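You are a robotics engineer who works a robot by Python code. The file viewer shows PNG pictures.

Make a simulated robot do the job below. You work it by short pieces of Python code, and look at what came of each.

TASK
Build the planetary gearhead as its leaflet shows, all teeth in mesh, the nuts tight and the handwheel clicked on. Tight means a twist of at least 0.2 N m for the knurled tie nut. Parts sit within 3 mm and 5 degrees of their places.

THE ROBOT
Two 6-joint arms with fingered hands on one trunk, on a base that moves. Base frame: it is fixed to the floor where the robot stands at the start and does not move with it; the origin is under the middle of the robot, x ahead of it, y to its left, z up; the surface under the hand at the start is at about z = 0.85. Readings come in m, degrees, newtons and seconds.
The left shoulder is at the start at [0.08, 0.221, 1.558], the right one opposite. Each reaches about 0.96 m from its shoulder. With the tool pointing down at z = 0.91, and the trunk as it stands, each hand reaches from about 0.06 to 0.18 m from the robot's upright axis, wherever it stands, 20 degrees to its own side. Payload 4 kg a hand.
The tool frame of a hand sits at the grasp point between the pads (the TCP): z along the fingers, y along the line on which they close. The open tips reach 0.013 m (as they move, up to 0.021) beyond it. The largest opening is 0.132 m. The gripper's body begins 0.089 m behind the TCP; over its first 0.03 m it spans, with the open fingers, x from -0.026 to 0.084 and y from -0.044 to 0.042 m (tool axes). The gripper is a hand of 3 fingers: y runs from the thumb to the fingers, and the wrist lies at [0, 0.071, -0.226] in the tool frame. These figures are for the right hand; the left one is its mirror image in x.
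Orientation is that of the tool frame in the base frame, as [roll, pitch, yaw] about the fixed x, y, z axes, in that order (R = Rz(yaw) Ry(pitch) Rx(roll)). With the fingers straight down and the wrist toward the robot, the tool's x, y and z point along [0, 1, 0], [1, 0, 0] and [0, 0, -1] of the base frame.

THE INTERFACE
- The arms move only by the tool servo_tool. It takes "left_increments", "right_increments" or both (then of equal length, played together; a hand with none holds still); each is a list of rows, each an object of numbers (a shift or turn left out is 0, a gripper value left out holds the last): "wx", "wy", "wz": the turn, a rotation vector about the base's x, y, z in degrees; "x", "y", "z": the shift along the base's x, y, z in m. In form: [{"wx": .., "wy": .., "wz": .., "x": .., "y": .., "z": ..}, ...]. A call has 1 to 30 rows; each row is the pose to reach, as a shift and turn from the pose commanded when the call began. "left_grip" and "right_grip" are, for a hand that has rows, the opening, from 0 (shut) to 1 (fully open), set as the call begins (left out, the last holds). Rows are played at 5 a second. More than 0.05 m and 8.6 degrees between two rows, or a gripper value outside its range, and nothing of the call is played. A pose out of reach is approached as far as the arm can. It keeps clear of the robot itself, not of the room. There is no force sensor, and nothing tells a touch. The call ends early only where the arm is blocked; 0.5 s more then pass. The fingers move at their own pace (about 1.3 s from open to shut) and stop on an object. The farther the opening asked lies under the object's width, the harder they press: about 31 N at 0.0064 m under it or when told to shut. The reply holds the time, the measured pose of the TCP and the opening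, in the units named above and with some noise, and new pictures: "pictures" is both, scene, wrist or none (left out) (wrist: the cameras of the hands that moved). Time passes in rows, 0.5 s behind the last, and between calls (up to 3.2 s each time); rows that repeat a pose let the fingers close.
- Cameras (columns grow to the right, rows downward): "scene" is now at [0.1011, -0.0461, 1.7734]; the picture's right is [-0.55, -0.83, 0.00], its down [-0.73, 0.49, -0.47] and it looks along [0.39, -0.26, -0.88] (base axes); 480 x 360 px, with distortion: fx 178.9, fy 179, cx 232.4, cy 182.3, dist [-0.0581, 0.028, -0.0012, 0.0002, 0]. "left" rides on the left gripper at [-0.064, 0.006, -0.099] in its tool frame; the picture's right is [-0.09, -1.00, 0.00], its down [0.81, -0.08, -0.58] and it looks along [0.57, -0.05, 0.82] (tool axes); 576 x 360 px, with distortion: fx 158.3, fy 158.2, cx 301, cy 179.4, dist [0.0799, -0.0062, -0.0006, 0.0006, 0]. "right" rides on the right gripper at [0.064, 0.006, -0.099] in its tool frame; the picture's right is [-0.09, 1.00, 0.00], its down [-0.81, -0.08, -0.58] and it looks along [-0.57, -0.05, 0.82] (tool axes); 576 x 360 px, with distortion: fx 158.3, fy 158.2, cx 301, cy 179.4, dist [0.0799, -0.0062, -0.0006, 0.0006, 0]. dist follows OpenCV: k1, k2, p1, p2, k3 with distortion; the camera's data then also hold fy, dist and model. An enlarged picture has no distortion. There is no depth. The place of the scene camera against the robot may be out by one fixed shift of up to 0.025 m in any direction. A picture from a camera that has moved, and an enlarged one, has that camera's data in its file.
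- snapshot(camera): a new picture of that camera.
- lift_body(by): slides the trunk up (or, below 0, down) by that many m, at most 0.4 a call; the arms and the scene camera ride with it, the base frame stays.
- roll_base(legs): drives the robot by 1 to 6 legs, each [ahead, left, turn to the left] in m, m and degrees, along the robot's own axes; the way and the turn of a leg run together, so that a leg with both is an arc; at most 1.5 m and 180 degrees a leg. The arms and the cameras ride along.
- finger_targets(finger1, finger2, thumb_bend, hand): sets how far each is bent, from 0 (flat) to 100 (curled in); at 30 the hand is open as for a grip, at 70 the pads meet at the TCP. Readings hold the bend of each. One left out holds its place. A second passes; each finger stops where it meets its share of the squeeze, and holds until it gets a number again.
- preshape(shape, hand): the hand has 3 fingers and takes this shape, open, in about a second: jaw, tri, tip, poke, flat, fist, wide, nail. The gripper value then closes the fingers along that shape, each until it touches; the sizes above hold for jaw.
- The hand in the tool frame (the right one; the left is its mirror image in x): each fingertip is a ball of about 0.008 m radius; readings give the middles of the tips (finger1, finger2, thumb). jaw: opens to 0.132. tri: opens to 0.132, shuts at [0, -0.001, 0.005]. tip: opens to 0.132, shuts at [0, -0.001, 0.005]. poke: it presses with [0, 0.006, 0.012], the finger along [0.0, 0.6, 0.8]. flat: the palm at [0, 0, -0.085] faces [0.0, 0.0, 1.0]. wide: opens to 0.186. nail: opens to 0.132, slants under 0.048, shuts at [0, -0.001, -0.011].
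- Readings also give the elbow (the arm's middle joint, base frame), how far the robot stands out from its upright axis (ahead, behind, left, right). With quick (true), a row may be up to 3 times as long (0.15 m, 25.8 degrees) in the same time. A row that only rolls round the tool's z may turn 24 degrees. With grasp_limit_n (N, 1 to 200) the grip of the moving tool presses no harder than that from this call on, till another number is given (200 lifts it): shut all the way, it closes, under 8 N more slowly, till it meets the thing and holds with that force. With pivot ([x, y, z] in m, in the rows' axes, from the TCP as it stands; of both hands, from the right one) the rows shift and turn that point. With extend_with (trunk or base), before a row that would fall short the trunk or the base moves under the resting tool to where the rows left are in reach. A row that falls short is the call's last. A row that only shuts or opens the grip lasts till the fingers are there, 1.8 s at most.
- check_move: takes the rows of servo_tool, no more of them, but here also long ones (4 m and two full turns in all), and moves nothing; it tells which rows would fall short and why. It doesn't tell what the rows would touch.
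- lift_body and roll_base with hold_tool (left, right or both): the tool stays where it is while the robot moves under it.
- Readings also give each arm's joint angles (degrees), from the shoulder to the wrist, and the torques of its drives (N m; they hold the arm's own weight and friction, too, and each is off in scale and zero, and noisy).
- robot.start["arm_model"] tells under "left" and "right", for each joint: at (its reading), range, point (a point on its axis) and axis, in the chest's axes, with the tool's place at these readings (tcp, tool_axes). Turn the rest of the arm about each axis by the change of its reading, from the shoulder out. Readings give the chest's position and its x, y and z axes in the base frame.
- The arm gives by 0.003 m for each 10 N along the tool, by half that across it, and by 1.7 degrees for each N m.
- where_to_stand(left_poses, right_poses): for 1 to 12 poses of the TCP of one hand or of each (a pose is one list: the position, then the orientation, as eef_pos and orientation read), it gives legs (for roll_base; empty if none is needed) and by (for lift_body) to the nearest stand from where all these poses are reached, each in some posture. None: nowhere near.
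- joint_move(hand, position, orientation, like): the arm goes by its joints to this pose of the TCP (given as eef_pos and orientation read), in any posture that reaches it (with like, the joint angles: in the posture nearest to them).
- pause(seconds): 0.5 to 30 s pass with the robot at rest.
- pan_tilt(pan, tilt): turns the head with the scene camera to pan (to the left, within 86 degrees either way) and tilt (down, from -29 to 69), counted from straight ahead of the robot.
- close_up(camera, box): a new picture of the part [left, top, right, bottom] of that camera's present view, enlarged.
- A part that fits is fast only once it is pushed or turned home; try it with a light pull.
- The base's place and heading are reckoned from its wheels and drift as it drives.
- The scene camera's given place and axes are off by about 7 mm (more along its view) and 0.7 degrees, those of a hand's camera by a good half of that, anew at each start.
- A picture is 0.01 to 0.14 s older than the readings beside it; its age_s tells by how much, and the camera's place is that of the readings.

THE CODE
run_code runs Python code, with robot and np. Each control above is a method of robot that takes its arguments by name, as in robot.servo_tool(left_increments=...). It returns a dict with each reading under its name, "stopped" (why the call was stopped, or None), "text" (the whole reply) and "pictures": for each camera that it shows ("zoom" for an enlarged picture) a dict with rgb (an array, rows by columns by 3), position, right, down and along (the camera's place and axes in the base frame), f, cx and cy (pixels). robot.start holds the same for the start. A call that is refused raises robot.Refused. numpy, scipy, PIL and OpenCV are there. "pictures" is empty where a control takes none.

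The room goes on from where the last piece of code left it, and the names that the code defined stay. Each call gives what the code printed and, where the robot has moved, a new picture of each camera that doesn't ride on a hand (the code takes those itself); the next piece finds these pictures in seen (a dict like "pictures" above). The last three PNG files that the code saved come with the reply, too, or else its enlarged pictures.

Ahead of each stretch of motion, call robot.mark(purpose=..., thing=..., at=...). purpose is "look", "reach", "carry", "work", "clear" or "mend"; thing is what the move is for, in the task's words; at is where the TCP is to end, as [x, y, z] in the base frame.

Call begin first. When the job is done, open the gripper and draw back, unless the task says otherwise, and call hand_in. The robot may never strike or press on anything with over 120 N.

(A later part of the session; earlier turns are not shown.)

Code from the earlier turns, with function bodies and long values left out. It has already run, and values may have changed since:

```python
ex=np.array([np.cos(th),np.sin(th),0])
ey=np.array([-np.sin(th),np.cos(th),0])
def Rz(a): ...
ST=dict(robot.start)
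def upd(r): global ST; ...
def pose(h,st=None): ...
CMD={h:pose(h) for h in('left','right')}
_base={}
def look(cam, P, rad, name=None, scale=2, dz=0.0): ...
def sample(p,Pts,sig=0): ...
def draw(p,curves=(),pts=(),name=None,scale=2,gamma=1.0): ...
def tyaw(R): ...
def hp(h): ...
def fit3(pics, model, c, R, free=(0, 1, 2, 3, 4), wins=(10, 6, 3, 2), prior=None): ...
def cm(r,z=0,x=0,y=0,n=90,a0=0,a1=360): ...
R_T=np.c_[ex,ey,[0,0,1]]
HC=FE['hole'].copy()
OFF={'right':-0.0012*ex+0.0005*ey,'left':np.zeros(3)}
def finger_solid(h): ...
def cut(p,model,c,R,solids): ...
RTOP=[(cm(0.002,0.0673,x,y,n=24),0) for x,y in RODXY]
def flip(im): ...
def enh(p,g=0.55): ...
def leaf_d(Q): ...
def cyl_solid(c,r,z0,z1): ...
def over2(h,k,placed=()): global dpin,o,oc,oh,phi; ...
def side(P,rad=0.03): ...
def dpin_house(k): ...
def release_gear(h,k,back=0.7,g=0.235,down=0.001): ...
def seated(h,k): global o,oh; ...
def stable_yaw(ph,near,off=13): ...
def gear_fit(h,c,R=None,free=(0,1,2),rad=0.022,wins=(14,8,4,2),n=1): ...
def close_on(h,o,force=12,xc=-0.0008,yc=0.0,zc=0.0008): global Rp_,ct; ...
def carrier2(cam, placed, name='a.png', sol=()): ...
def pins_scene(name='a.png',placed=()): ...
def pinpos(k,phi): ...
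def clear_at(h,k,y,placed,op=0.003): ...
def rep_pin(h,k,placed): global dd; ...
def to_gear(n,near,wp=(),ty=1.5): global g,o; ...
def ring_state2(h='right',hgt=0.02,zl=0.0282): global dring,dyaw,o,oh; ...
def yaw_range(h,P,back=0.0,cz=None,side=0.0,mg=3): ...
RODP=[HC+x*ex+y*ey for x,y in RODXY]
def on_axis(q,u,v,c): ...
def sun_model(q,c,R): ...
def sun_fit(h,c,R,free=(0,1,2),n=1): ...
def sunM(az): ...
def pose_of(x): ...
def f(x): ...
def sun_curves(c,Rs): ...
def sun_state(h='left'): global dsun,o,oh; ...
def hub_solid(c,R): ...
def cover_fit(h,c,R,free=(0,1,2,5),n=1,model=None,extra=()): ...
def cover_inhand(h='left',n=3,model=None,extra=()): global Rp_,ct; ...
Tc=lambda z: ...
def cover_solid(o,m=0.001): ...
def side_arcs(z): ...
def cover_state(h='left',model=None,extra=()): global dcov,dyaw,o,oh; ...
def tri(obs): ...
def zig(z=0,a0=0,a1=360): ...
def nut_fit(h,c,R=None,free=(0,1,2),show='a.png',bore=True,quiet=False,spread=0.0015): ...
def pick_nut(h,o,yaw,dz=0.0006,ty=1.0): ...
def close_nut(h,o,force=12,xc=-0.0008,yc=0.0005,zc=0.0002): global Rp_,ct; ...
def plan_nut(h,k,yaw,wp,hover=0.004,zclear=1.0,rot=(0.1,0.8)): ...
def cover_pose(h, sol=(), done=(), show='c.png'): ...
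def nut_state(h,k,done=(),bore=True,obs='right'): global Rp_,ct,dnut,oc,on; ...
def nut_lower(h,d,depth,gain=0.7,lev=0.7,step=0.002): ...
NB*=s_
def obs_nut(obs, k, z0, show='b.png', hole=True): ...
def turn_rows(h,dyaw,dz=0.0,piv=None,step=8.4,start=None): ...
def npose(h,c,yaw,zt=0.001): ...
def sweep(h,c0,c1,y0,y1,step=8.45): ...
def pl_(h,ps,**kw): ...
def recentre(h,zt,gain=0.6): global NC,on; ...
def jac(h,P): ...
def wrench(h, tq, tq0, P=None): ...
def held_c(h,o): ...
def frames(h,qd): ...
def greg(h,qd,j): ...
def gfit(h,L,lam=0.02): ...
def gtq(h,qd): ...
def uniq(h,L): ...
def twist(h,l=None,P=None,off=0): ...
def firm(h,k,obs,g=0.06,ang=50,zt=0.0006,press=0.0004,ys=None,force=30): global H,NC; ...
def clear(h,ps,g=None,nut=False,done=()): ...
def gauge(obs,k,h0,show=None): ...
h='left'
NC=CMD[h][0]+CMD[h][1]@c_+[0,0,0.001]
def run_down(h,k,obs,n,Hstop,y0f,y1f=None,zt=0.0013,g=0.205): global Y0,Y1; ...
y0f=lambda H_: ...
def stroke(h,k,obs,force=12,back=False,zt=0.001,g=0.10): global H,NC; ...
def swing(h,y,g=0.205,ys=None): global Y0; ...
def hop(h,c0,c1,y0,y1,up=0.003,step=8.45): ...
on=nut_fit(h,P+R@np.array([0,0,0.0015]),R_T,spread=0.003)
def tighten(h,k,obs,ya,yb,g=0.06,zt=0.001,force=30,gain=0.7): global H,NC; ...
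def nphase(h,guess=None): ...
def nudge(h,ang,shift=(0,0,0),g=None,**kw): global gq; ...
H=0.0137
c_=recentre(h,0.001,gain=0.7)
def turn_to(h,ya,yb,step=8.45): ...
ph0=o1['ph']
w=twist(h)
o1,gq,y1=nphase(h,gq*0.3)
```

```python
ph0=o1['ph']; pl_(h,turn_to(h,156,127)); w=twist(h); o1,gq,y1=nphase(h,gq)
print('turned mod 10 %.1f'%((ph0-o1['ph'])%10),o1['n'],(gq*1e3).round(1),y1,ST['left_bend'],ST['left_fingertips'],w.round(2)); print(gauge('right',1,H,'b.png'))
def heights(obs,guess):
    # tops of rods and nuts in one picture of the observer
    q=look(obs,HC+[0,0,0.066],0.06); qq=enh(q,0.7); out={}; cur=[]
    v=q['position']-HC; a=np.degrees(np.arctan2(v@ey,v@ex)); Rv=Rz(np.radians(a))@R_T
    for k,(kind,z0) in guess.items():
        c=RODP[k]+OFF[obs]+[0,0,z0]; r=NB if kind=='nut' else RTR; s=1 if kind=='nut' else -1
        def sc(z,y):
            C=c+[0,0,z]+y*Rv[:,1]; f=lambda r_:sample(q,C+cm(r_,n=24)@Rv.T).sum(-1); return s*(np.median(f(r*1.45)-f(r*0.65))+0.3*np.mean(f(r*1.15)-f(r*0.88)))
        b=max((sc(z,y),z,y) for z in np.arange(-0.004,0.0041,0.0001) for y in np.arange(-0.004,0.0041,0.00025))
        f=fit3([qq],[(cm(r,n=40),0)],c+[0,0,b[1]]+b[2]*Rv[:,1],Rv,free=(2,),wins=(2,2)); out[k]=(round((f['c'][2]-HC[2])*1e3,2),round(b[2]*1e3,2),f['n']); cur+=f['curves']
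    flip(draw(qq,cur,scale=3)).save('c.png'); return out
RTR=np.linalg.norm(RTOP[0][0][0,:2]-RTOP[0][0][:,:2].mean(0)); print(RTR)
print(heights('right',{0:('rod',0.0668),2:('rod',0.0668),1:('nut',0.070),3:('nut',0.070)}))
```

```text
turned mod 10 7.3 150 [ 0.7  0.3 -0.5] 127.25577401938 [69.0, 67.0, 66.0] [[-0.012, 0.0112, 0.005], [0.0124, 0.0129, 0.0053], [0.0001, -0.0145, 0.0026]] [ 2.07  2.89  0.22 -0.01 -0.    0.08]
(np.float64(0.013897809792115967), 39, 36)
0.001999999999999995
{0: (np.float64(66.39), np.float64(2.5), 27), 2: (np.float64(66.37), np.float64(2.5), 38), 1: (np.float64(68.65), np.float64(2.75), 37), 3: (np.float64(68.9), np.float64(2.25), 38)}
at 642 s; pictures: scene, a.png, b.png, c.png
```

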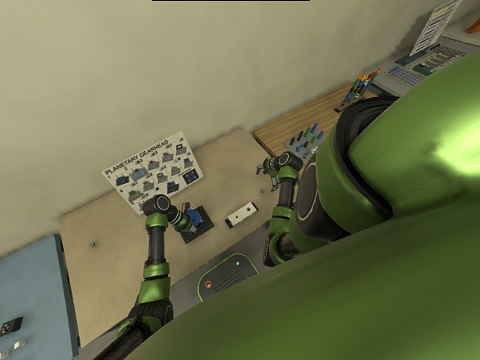

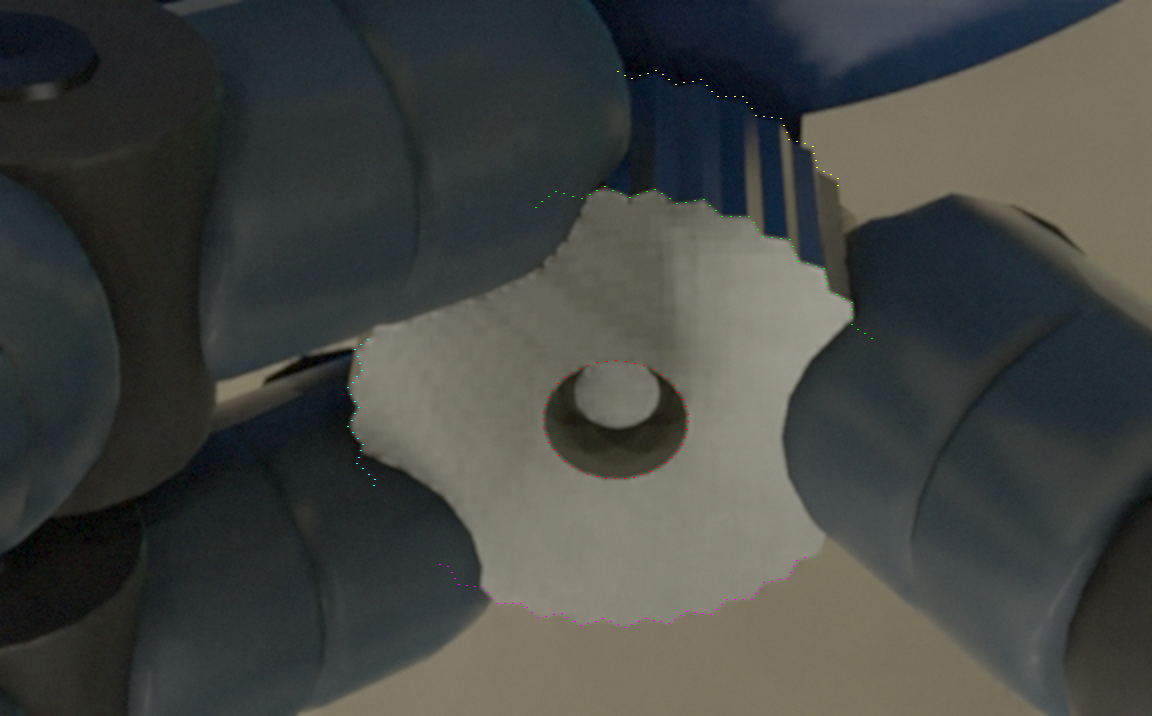

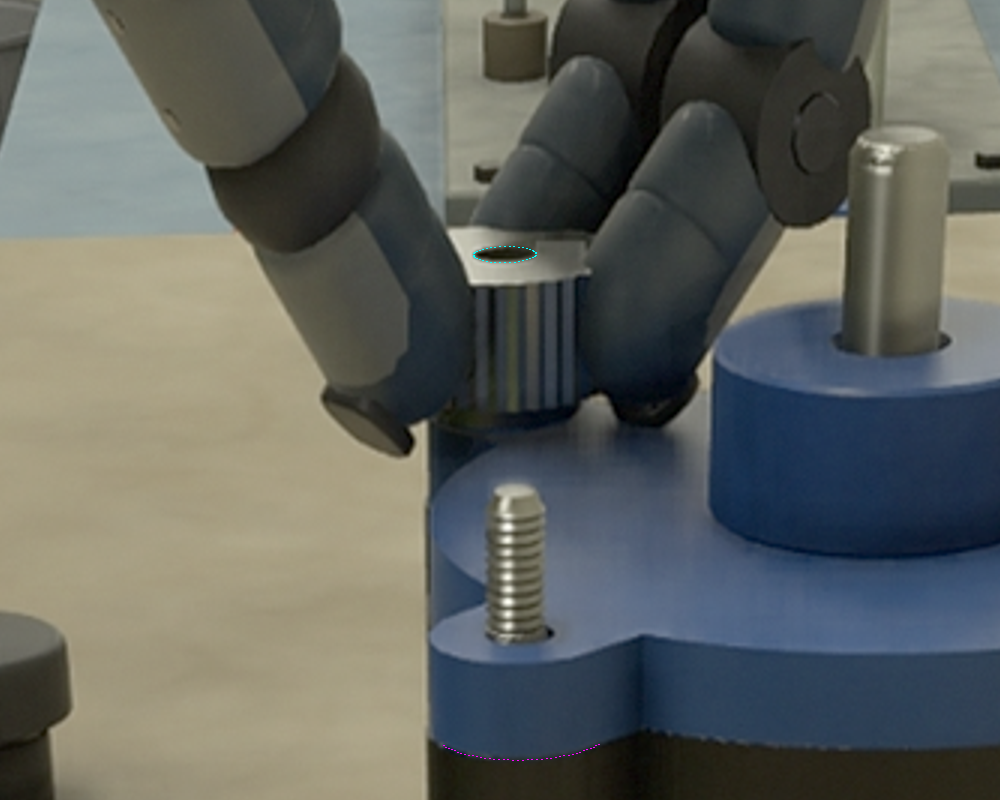

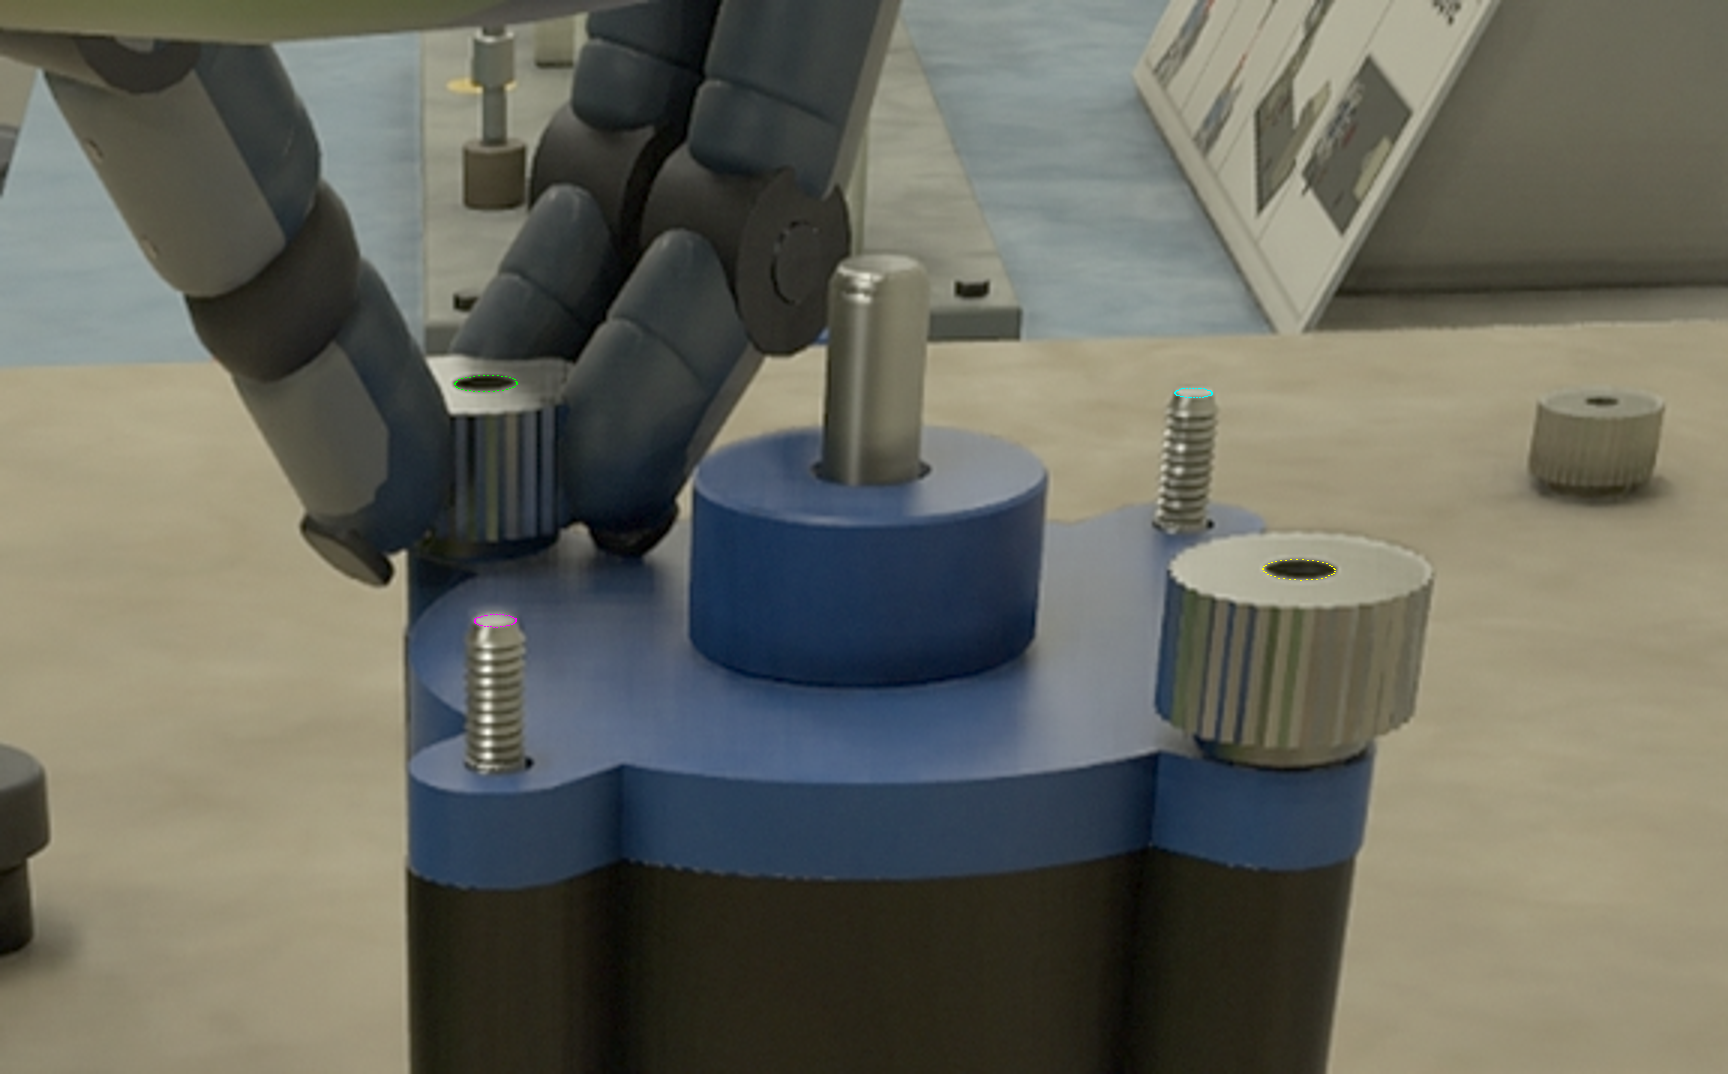

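```python
def depth(o,show=None):
    # depth of the rod's top under the nut's top, seen through the bore
    q=o['p']; qq=enh(q,0.6); v=R_T.T@(q['position']-o['c']); a=np.degrees(np.arctan2(v[1],v[0])); M=cm(RTR,0,n=40,a0=a-100,a1=a+100)@R_T.T; u=(M-M.mean(0)*0)/RTR
    b=max((np.mean(sample(q,o['c']-[0,0,z]+M*0.88).sum(-1)-sample(q,o['c']-[0,0,z]+M*1.12).sum(-1)),z) for z in np.arange(0.0015,0.009,0.00002))
    return round(b[1]*1e3,2)
for i in range(3):
    if i: upd(robot.pause(seconds=0.5))
    else: _base.pop('left',None)
    o1,gq,y1=nphase(h,gq); print(ST['time'],'ph %.2f'%o1['ph'],o1['n'],(gq*1e3).round(1),round(y1,2),ST['left_bend'],ST['left_fingertips'],twist(h).round(2),depth(o1))
```

```text
641.6 ph 5.35 147 [ 0.7  0.3 -0.5] 127.26 [69.0, 67.0, 66.0] [[-0.012, 0.0112, 0.005], [0.0124, 0.0129, 0.0053], [0.0001, -0.0145, 0.0026]] [ 2.07  2.89  0.22 -0.01 -0.    0.08] 1.96
642.1 ph 3.01 139 [0.4 2.  2.5] 127.2 [67.0, 66.0, 69.0] [[-0.0121, 0.0119, 0.0068], [0.0109, 0.014, 0.0063], [-0.0001, -0.0141, 0.0062]] [ 3.    2.36 -4.87 -0.   -0.    0.05] 2.06
642.7 ph 4.30 149 [ 0.  -0.2  0.4] 127.23 [68.0, 67.0, 67.0] [[-0.0117, 0.0106, 0.0053], [0.012, 0.0131, 0.0056], [-0.0002, -0.0149, 0.0032]] [ 2.44  0.77 -2.05  0.01 -0.    0.1 ] 1.98
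at 643 s; pictures: scene, a.png
```

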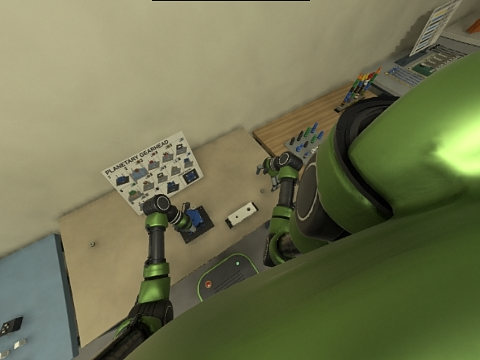

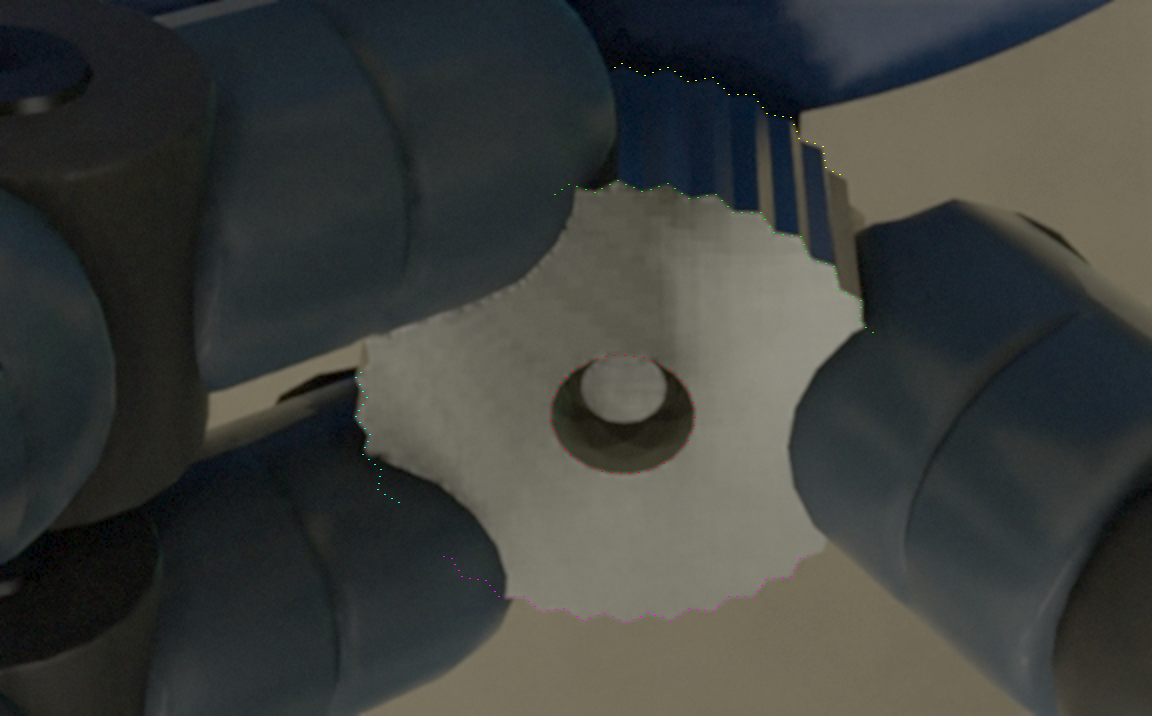

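```python
pl_(h,[CMD[h]]*2+hop(h,NC,NC,127,198),grip=0.21,grasp_limit_n=22)
def unloaded(h,n=3):
    r=[]
    for i in range(n):
        if i: _base.pop(h,None)
        o_,c_,y_=nphase(h,np.array([0,0,0.001])); r.append((round(o_['ph'],2),depth(o_),o_['n']))
    print(ST['time'],r,(c_*1e3).round(1),round(y_,2),twist(h).round(2),ST[h+'_fingertips'])
unloaded(h)
```

```text
646.2 [(7.46, np.float64(2.06), 264), (7.54, np.float64(2.08), 273), (7.53, np.float64(2.1), 267)] [-0.6 -0.4  1.4] 198.06 [-0.22  0.57 -2.56  0.   -0.01  0.02] [[-0.0117, 0.0215, 0.0044], [0.0114, 0.0216, 0.0052], [0.0002, -0.0228, 0.0038]]
at 653 s; pictures: scene, a.png
```

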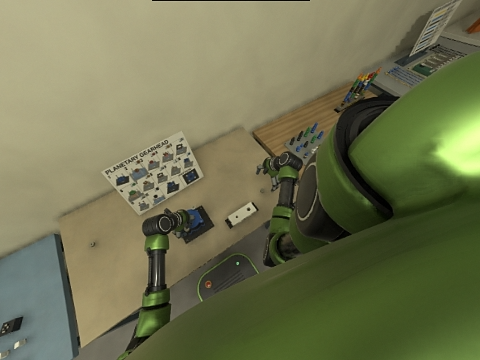

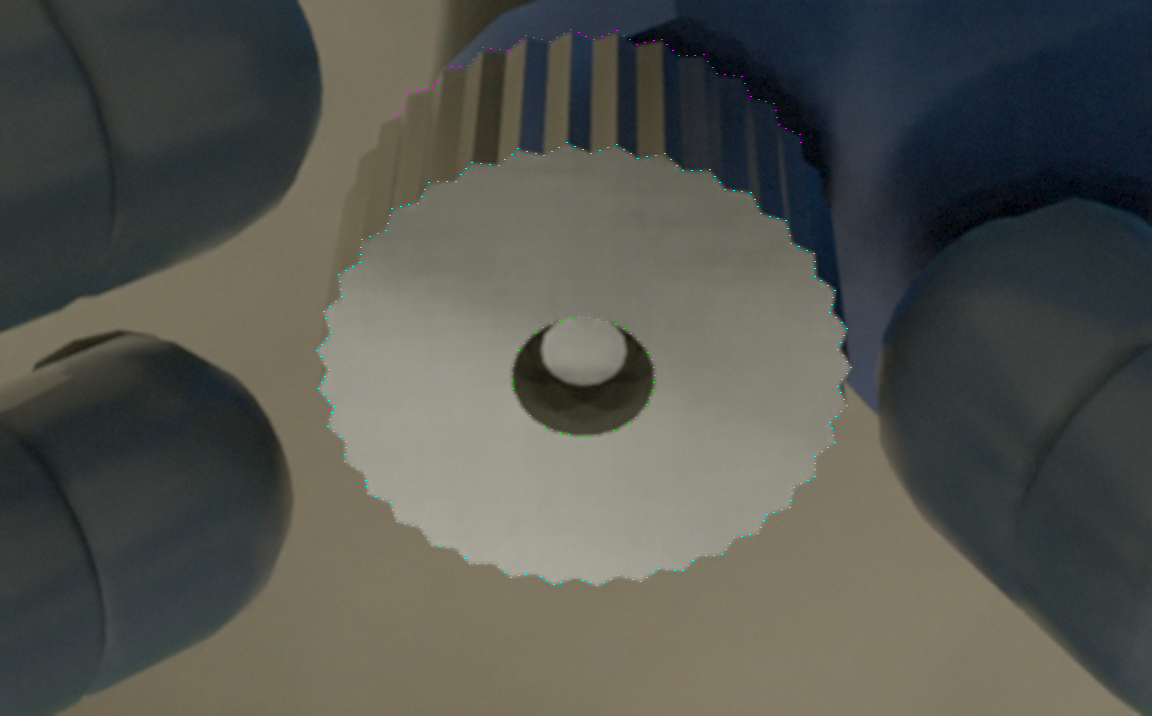

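```python
PH0=7.5
def report(h,tag=''):
    global gq
    o1,gq,y1=nphase(h,gq); w=twist(h,P=o1['c']+(pose(h)[0]-hp(h)[0])); tp=np.array(ST[h+'_fingertips']); r=np.linalg.norm(tp[:,:2]-gq[:2],axis=1)
    print(tag,ST['time'],'yaw %.1f lag %.2f wind %.1f'%(y1,(y1-tyaw(CMD[h][1])+180)%360-180,(PH0-o1['ph']+1.5)%10-1.5),'n',o1['n'],'d',depth(o1),'nut',(gq*1e3).round(1),'w',w.round(2),'y',(tp[:,1]*1e3).round(1),'r',(r*1e3).round(1))
    return w,o1
P,R=hp(h); NC=NC+R@(np.array([-0.0006,-0.0004,0.0014])-np.array([0.0012,0.0,0.0016]))*0.8
pl_(h,[npose(h,NC,198)]*3,grip=0.085,grasp_limit_n=24); gq=np.array([0.001,0,0.001]); report(h,'shut')
y=198
for i in range(2):
    pl_(h,turn_to(h,y,y-8)); y-=8; report(h)
```

```text
shut 657.2 yaw 198.0 lag 0.03 wind 1.8 n 147 d 2.0 nut [1.1 0.7 0.4] w [-0.81  3.08  0.19  0.   -0.01  0.05] y [ 12.2  13.8 -13.5] r [17.4 17.4 14.3]
 658.0 yaw 190.6 lag 0.60 wind 2.2 n 149 d 2.0 nut [0.6 1.  0.5] w [ 1.25  2.48  0.65 -0.    0.01 -0.19] y [ 12.5  13.  -14.4] r [17.2 16.3 15.4]
 659.0 yaw 182.3 lag 0.34 wind 2.2 n 155 d 2.02 nut [-0.5  0.6  0.1] w [ 4.77  2.7  -0.8   0.    0.01 -0.2 ] y [ 14.1  12.1 -14.4] r [17.9 16.7 15. ]
at 659 s; pictures: scene, a.png
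```

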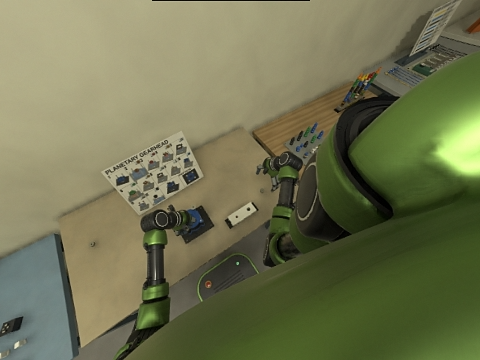

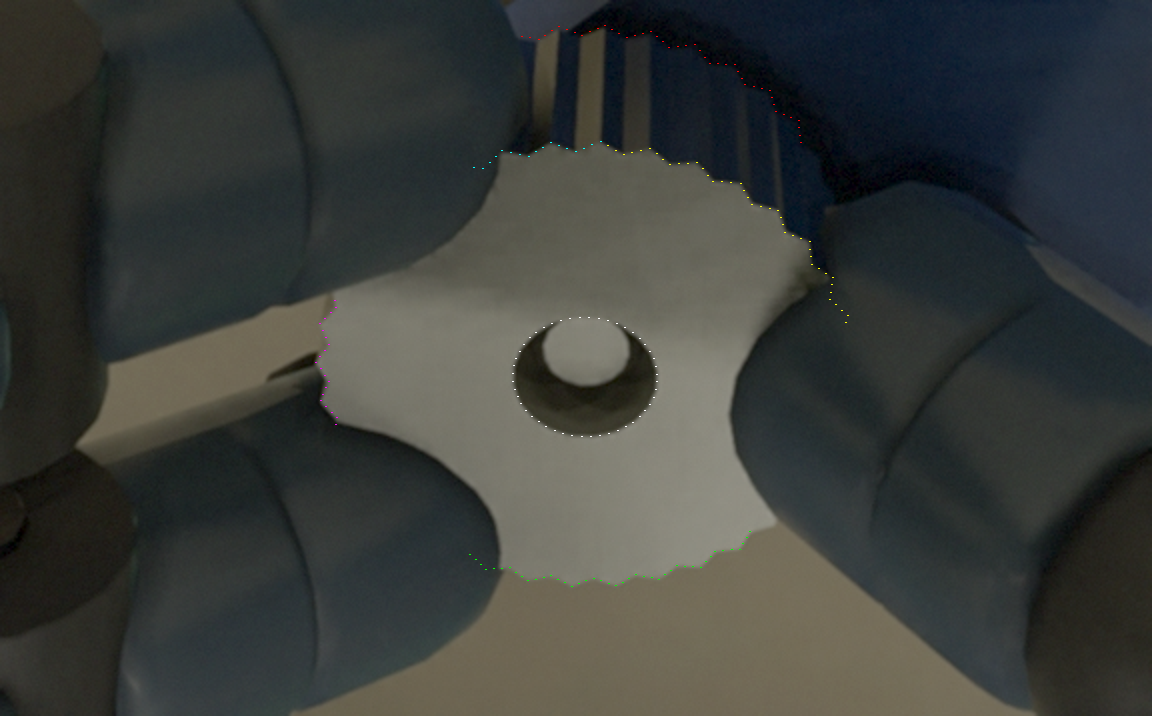

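```python
upd(robot.pause(seconds=1.0)); report(h,'rest'); print((np.array(ST[h+'_joint torques'])-gtq(h,ST[h+'_joint angles'])).round(2))
pl_(h,turn_to(h,y,y-4)); y-=4; report(h); print((np.array(ST[h+'_joint torques'])-gtq(h,ST[h+'_joint angles'])).round(2),ST[h+'_fingertips'],ST[h+'_bend'])
gauge('right',1,H,'b.png')
```

```text
rest 660.0 yaw 182.3 lag 0.35 wind 2.3 n 152 d 2.02 nut [-0.4  0.6  0.3] w [ 4.97  2.35 -0.51 -0.   -0.   -0.21] y [ 14.1  12.1 -14.4] r [18.  16.6 15. ]
[ 1.69  0.8   0.05  0.37 -1.2   0.35 -0.53]
 660.6 yaw 178.9 lag 0.86 wind 2.4 n 155 d 2.04 nut [-0.6  0.5  0.3] w [ 5.36  1.53 -0.49 -0.    0.01 -0.36] y [ 14.1  12.1 -14.4] r [17.8 16.8 15. ]
[ 2.11  2.05 -0.02  0.3  -1.08  0.41 -0.67] [[-0.0122, 0.0141, 0.0042], [0.0115, 0.0121, 0.0042], [0.0005, -0.0144, 0.0029]] [67.0, 69.0, 66.0]
at 661 s; pictures: scene, a.png, b.png
```

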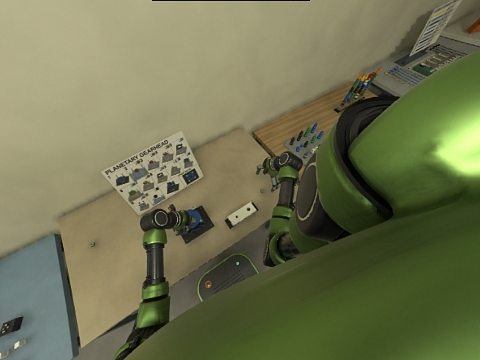

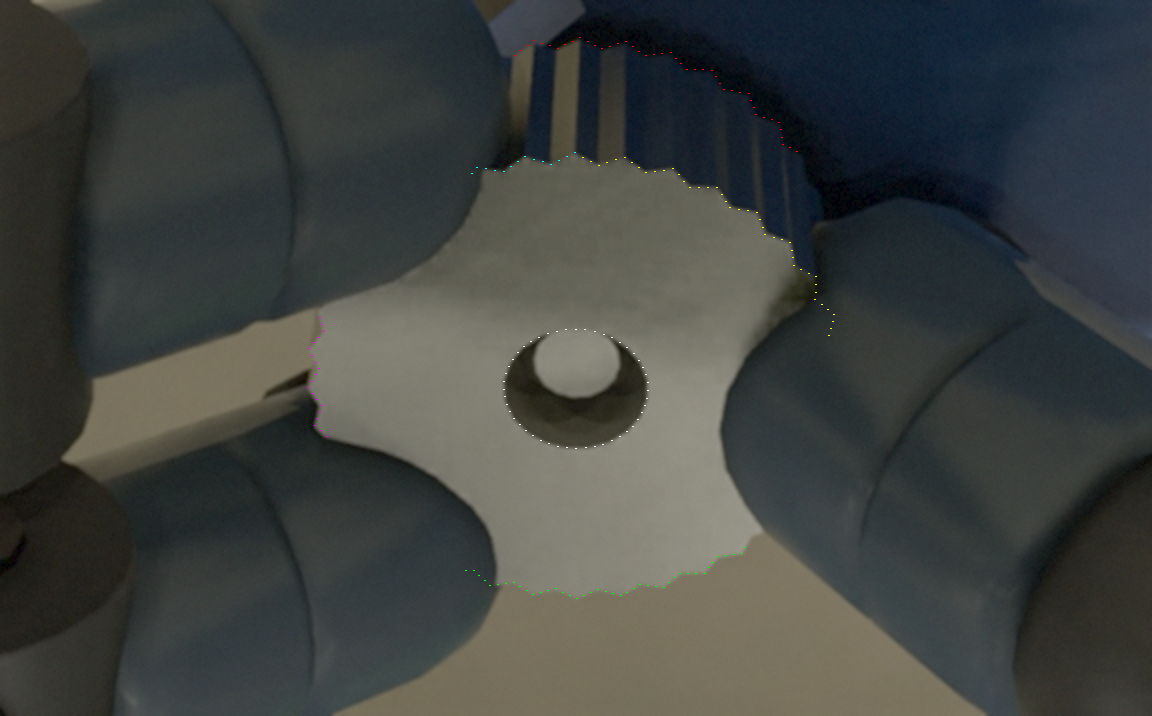

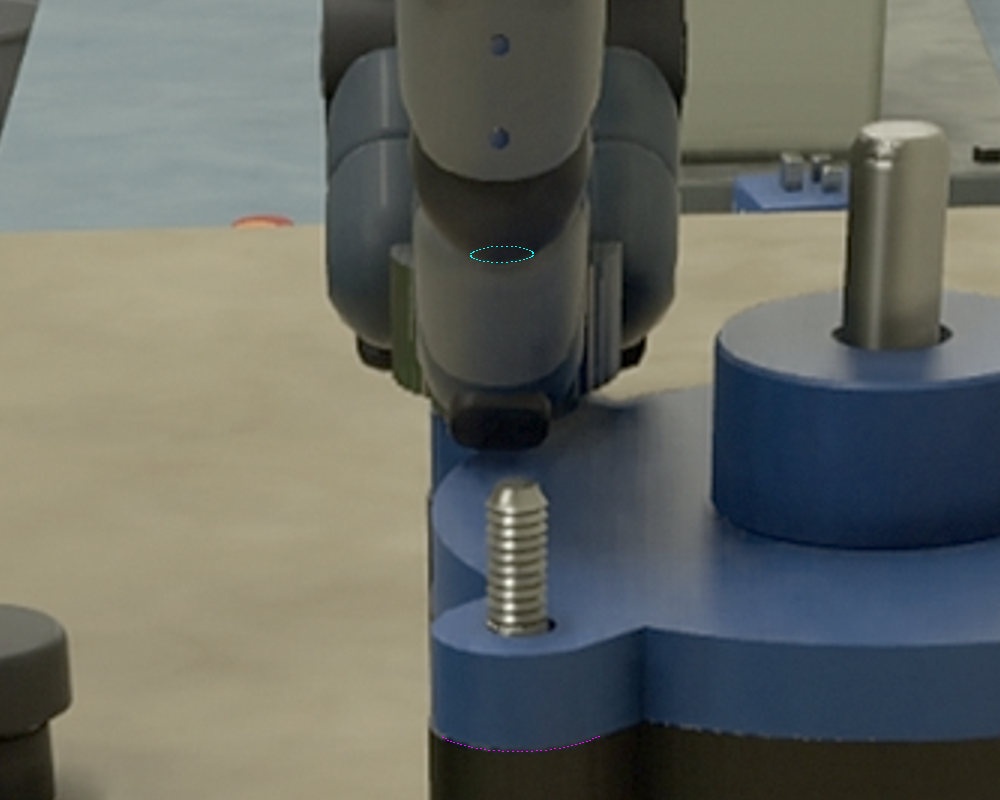

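```python
for i in range(3):
    pl_(h,turn_to(h,y,y-3.5)); y-=3.5; w,_=report(h); print((np.array(ST[h+'_joint torques'])-gtq(h,ST[h+'_joint angles'])).round(2))
    if w[5]<-0.45: break
```

```text
661.5 yaw 175.1 lag 0.64 wind 2.4 n 155 d 2.0 nut [-0.1  0.3  0.5] w [ 3.65  2.35 -0.45 -0.    0.01 -0.26] y [ 12.8  12.1 -14.4] r [17.6 16.5 14.7]
[ 1.6   0.8  -0.12 -0.02 -0.96  0.07 -0.41]
 662.6 yaw 171.3 lag 0.30 wind 4.3 n 122 d 1.98 nut [1.8 0.9 0.3] w [-0.4   4.39 -0.4  -0.    0.01 -0.01] y [  8.8  12.9 -12.7] r [15.3 16.1 13.7]
[ 1.18 -1.99 -0.04 -1.01 -0.68 -0.75  0.22]
 663.5 yaw 167.7 lag 0.17 wind 4.9 n 136 d 2.0 nut [2.  0.5 1.1] w [ 0.18  3.23 -0.62 -0.01  0.   -0.12] y [  8.8  13.5 -13.4] r [15.7 16.4 14.1]
[ 1.03 -1.63  0.1  -0.71 -0.57 -0.54  0.05]
at 663 s; pictures: scene, a.png
```

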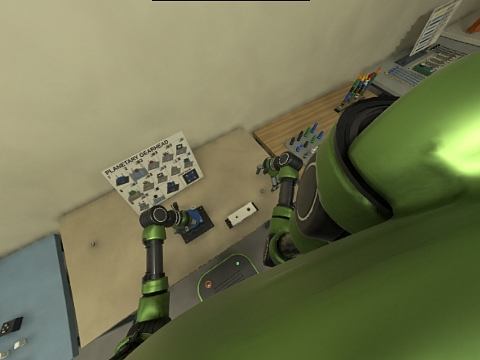

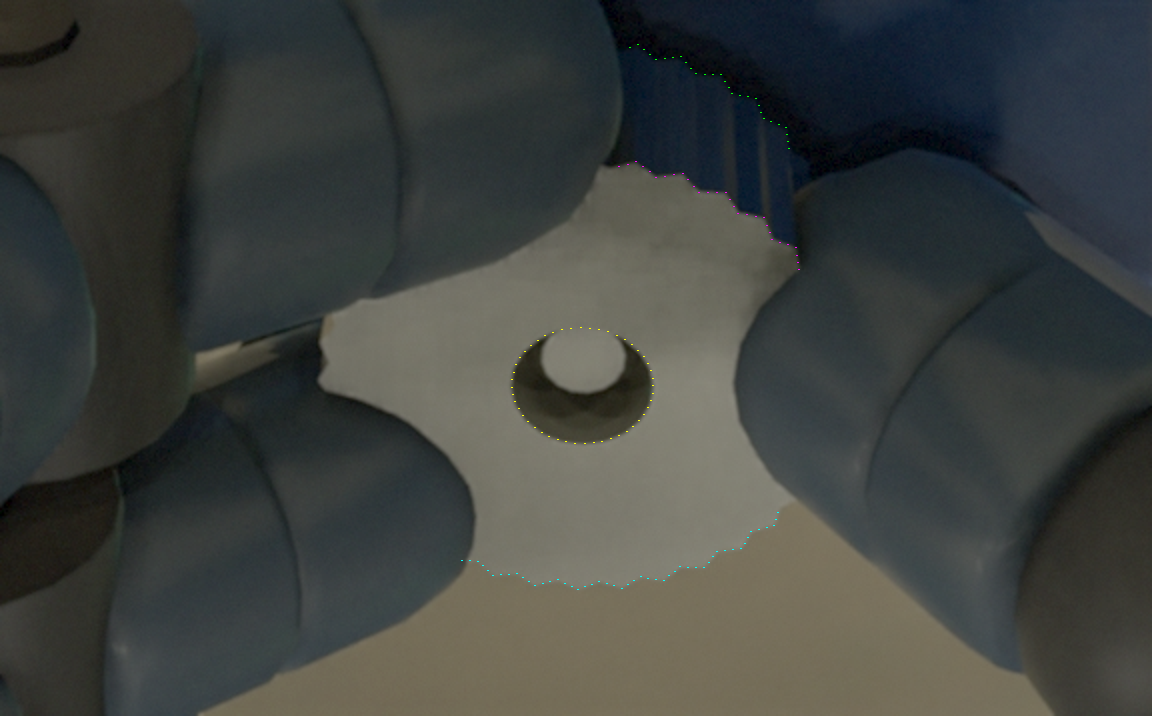

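```python
q=look(h,HC+[0,0,0.055],0.07); 
def ringfit(o):
    # tilt and phase from the top ring and the bore alone
    q=o['p']; qq=enh(q,0.6); M=cut(q,[(zig(),0)],o['c'],o['R'],[finger_solid(h)])+[(cm(NB,0,n=48),0)]
    f=fit3([qq],M,o['c'],o['R'],free=(0,1,2,3,4,5),wins=(4,3,2)); return 'ph %.2f'%(np.degrees(np.arctan2(f['R'][:,0]@ey,f['R'][:,0]@ex))%10),'tilt',np.degrees([f['R'][:,2]@ex,f['R'][:,2]@ey]).round(1),f['n']
o1,gq,y1=nphase(h,gq); print(o1['ph'],ringfit(o1))
pl_(h,[npose(h,NC,y),npose(h,NC+[0,0,0.0005],y)],grip=0.21)
unloaded(h,2); o1,gq,y1=nphase(h,np.array([0,0,0.002])); print(ringfit(o1))
```

```text
2.653824452934102 ('ph 2.68', 'tilt', array([ 0.3, -0. ]), 109)
665.1 [(0.92, np.float64(2.1), 247), (1.18, np.float64(2.1), 239)] [ 1.6 -0.7  1.3] 167.67 [-0.03  1.11 -0.88  0.   -0.    0.02] [[-0.0121, 0.0219, 0.0052], [0.0117, 0.0221, 0.0056], [0.0001, -0.0239, 0.0039]]
('ph 1.15', 'tilt', array([-0. , -0.1]), 196)
at 669 s; pictures: scene, a.png
```

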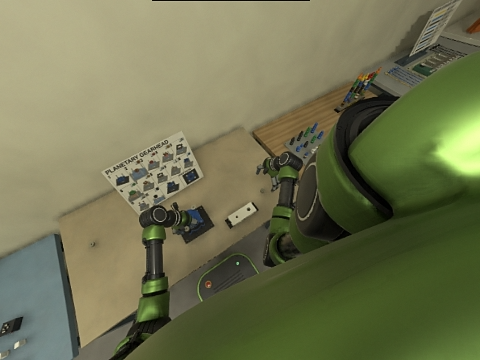

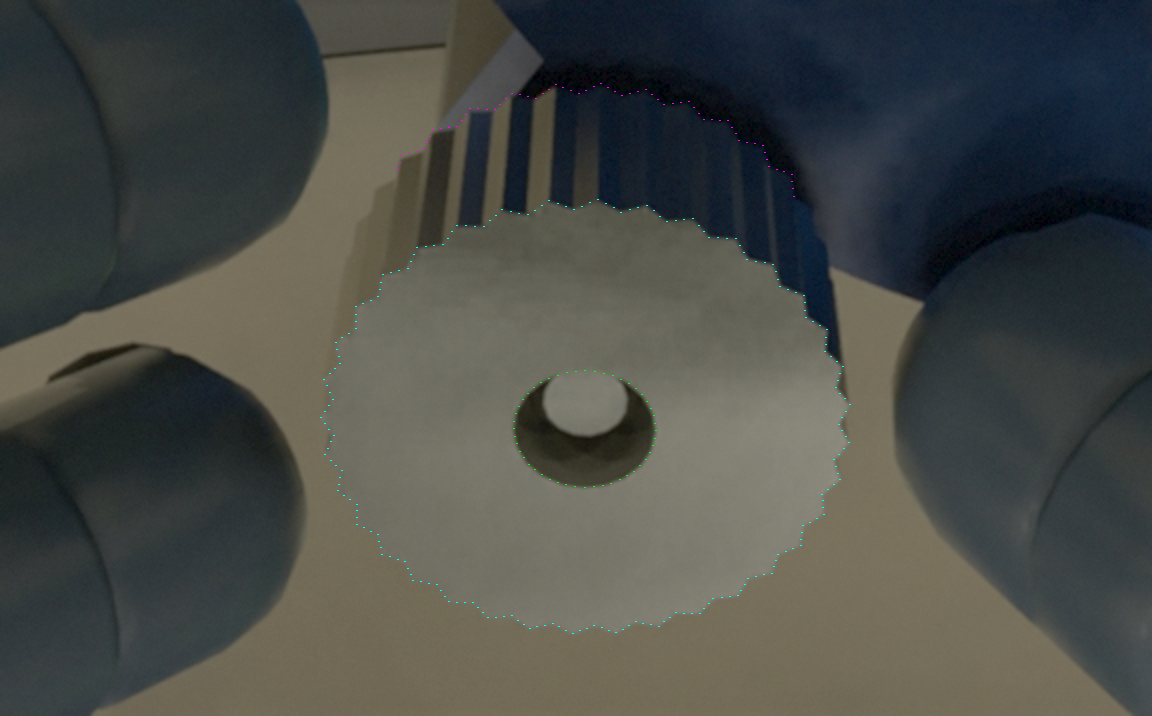

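```python
PH0=1.05
P,R=hp(h); NC=NC+[0,0,0.0005]+R@(np.array([0.0016,-0.0007,0.0013])-np.array([0.0005,0.0,0.002]))*0.8
pl_(h,[npose(h,NC,y)]*4,grip=0.105,grasp_limit_n=16); gq=np.array([0.0005,0,0.0015]); report(h,'shut')
for i in range(4):
    pl_(h,turn_to(h,y,y-4)); y-=4; report(h)
gauge('right',1,H,'b.png')
```

```text
shut 670.7 yaw 167.7 lag 0.15 wind -0.2 n 174 d 1.92 nut [0.6 0.7 1.4] w [-1.17  1.27  3.98 -0.    0.01  0.02] y [ 15.3  15.8 -16.2] r [19.6 18.9 17. ]
 671.4 yaw 163.9 lag 0.43 wind -0.0 n 177 d 1.96 nut [0.7 0.7 1.6] w [ 0.46  0.28  3.6   0.    0.01 -0.17] y [ 15.3  15.8 -17.2] r [19.7 18.9 17.9]
 672.2 yaw 160.3 lag 0.75 wind 0.1 n 176 d 1.86 nut [0.4 0.7 1.4] w [ 1.16  0.35  3.71  0.   -0.   -0.25] y [ 15.3  15.8 -17.2] r [19.4 19.  17.9]
 672.8 yaw 156.0 lag 0.49 wind 0.2 n 183 d 1.96 nut [-0.4  0.3  1.9] w [ 2.62  0.55  3.47 -0.    0.   -0.14] y [ 15.3  14.8 -17.2] r [19.3 18.9 17.5]
 673.8 yaw 151.9 lag 0.40 wind 0.2 n 183 d 1.88 nut [-1.   0.3  1.6] w [ 3.18 -3.11  1.6  -0.    0.01 -0.2 ] y [ 15.3  14.5 -17.2] r [18.9 19.5 17.6]
at 674 s; pictures: scene, a.png, b.png
```

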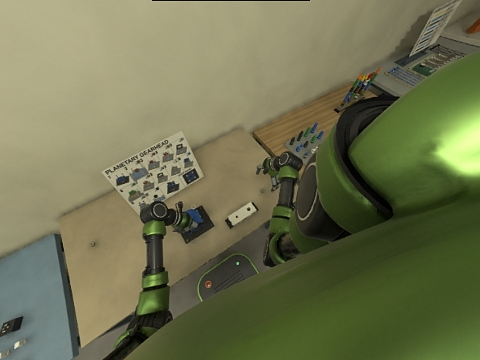

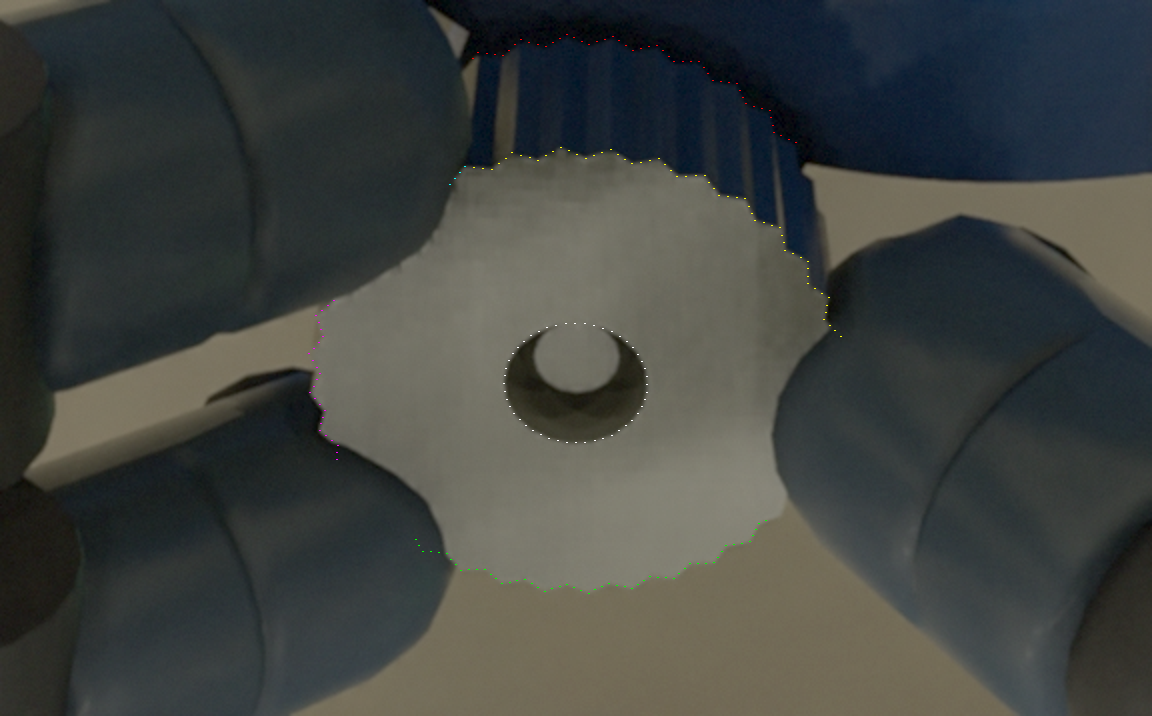

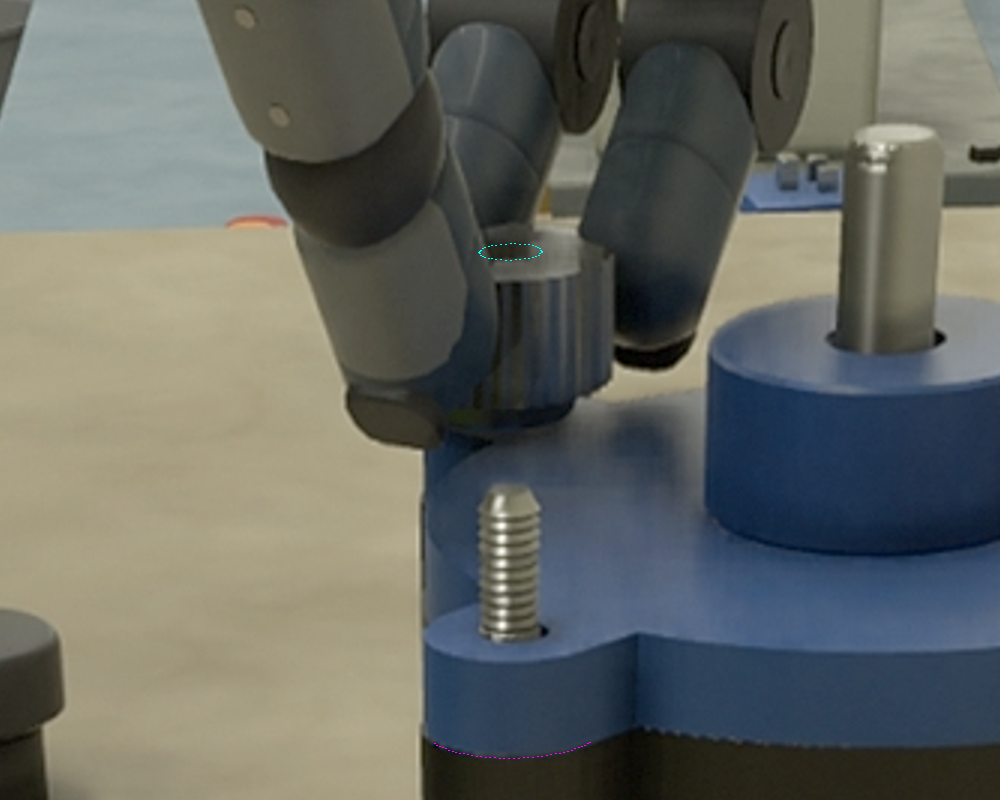

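```python
P,R=hp(h); NC=NC+R@np.array([-0.0008,0,0.0006])
pl_(h,[npose(h,NC,y)]*2+turn_to(h,y,y-4),grip=0.08,grasp_limit_n=24); y-=4; w,_=report(h)
for i in range(3):
    if w[5]<-0.33: break
    pl_(h,turn_to(h,y,y-4)); y-=4; w,_=report(h)
gauge('right',1,H,'b.png')
```

```text
674.8 yaw 148.2 lag 0.74 wind 0.5 n 173 d 1.94 nut [-1.4  0.6  1.5] w [ 4.57 -4.67  0.36  0.01  0.   -0.24] y [ 15.5  14.5 -15.8] r [18.3 19.5 16.5]
 675.5 yaw 144.3 lag 0.76 wind 0.5 n 164 d 2.0 nut [-1.4  0.6  1.6] w [ 4.49 -4.9   0.17  0.01  0.   -0.33] y [ 15.5  14.5 -15.8] r [18.3 19.6 16.4]
 676.2 yaw 140.3 lag 0.82 wind 0.7 n 162 d 2.0 nut [-1.1  0.5  1.6] w [ 3.96 -3.88  0.4   0.01 -0.   -0.33] y [ 15.5  14.5 -15.8] r [18.6 19.4 16.3]
at 676 s; pictures: scene, a.png, b.png
```

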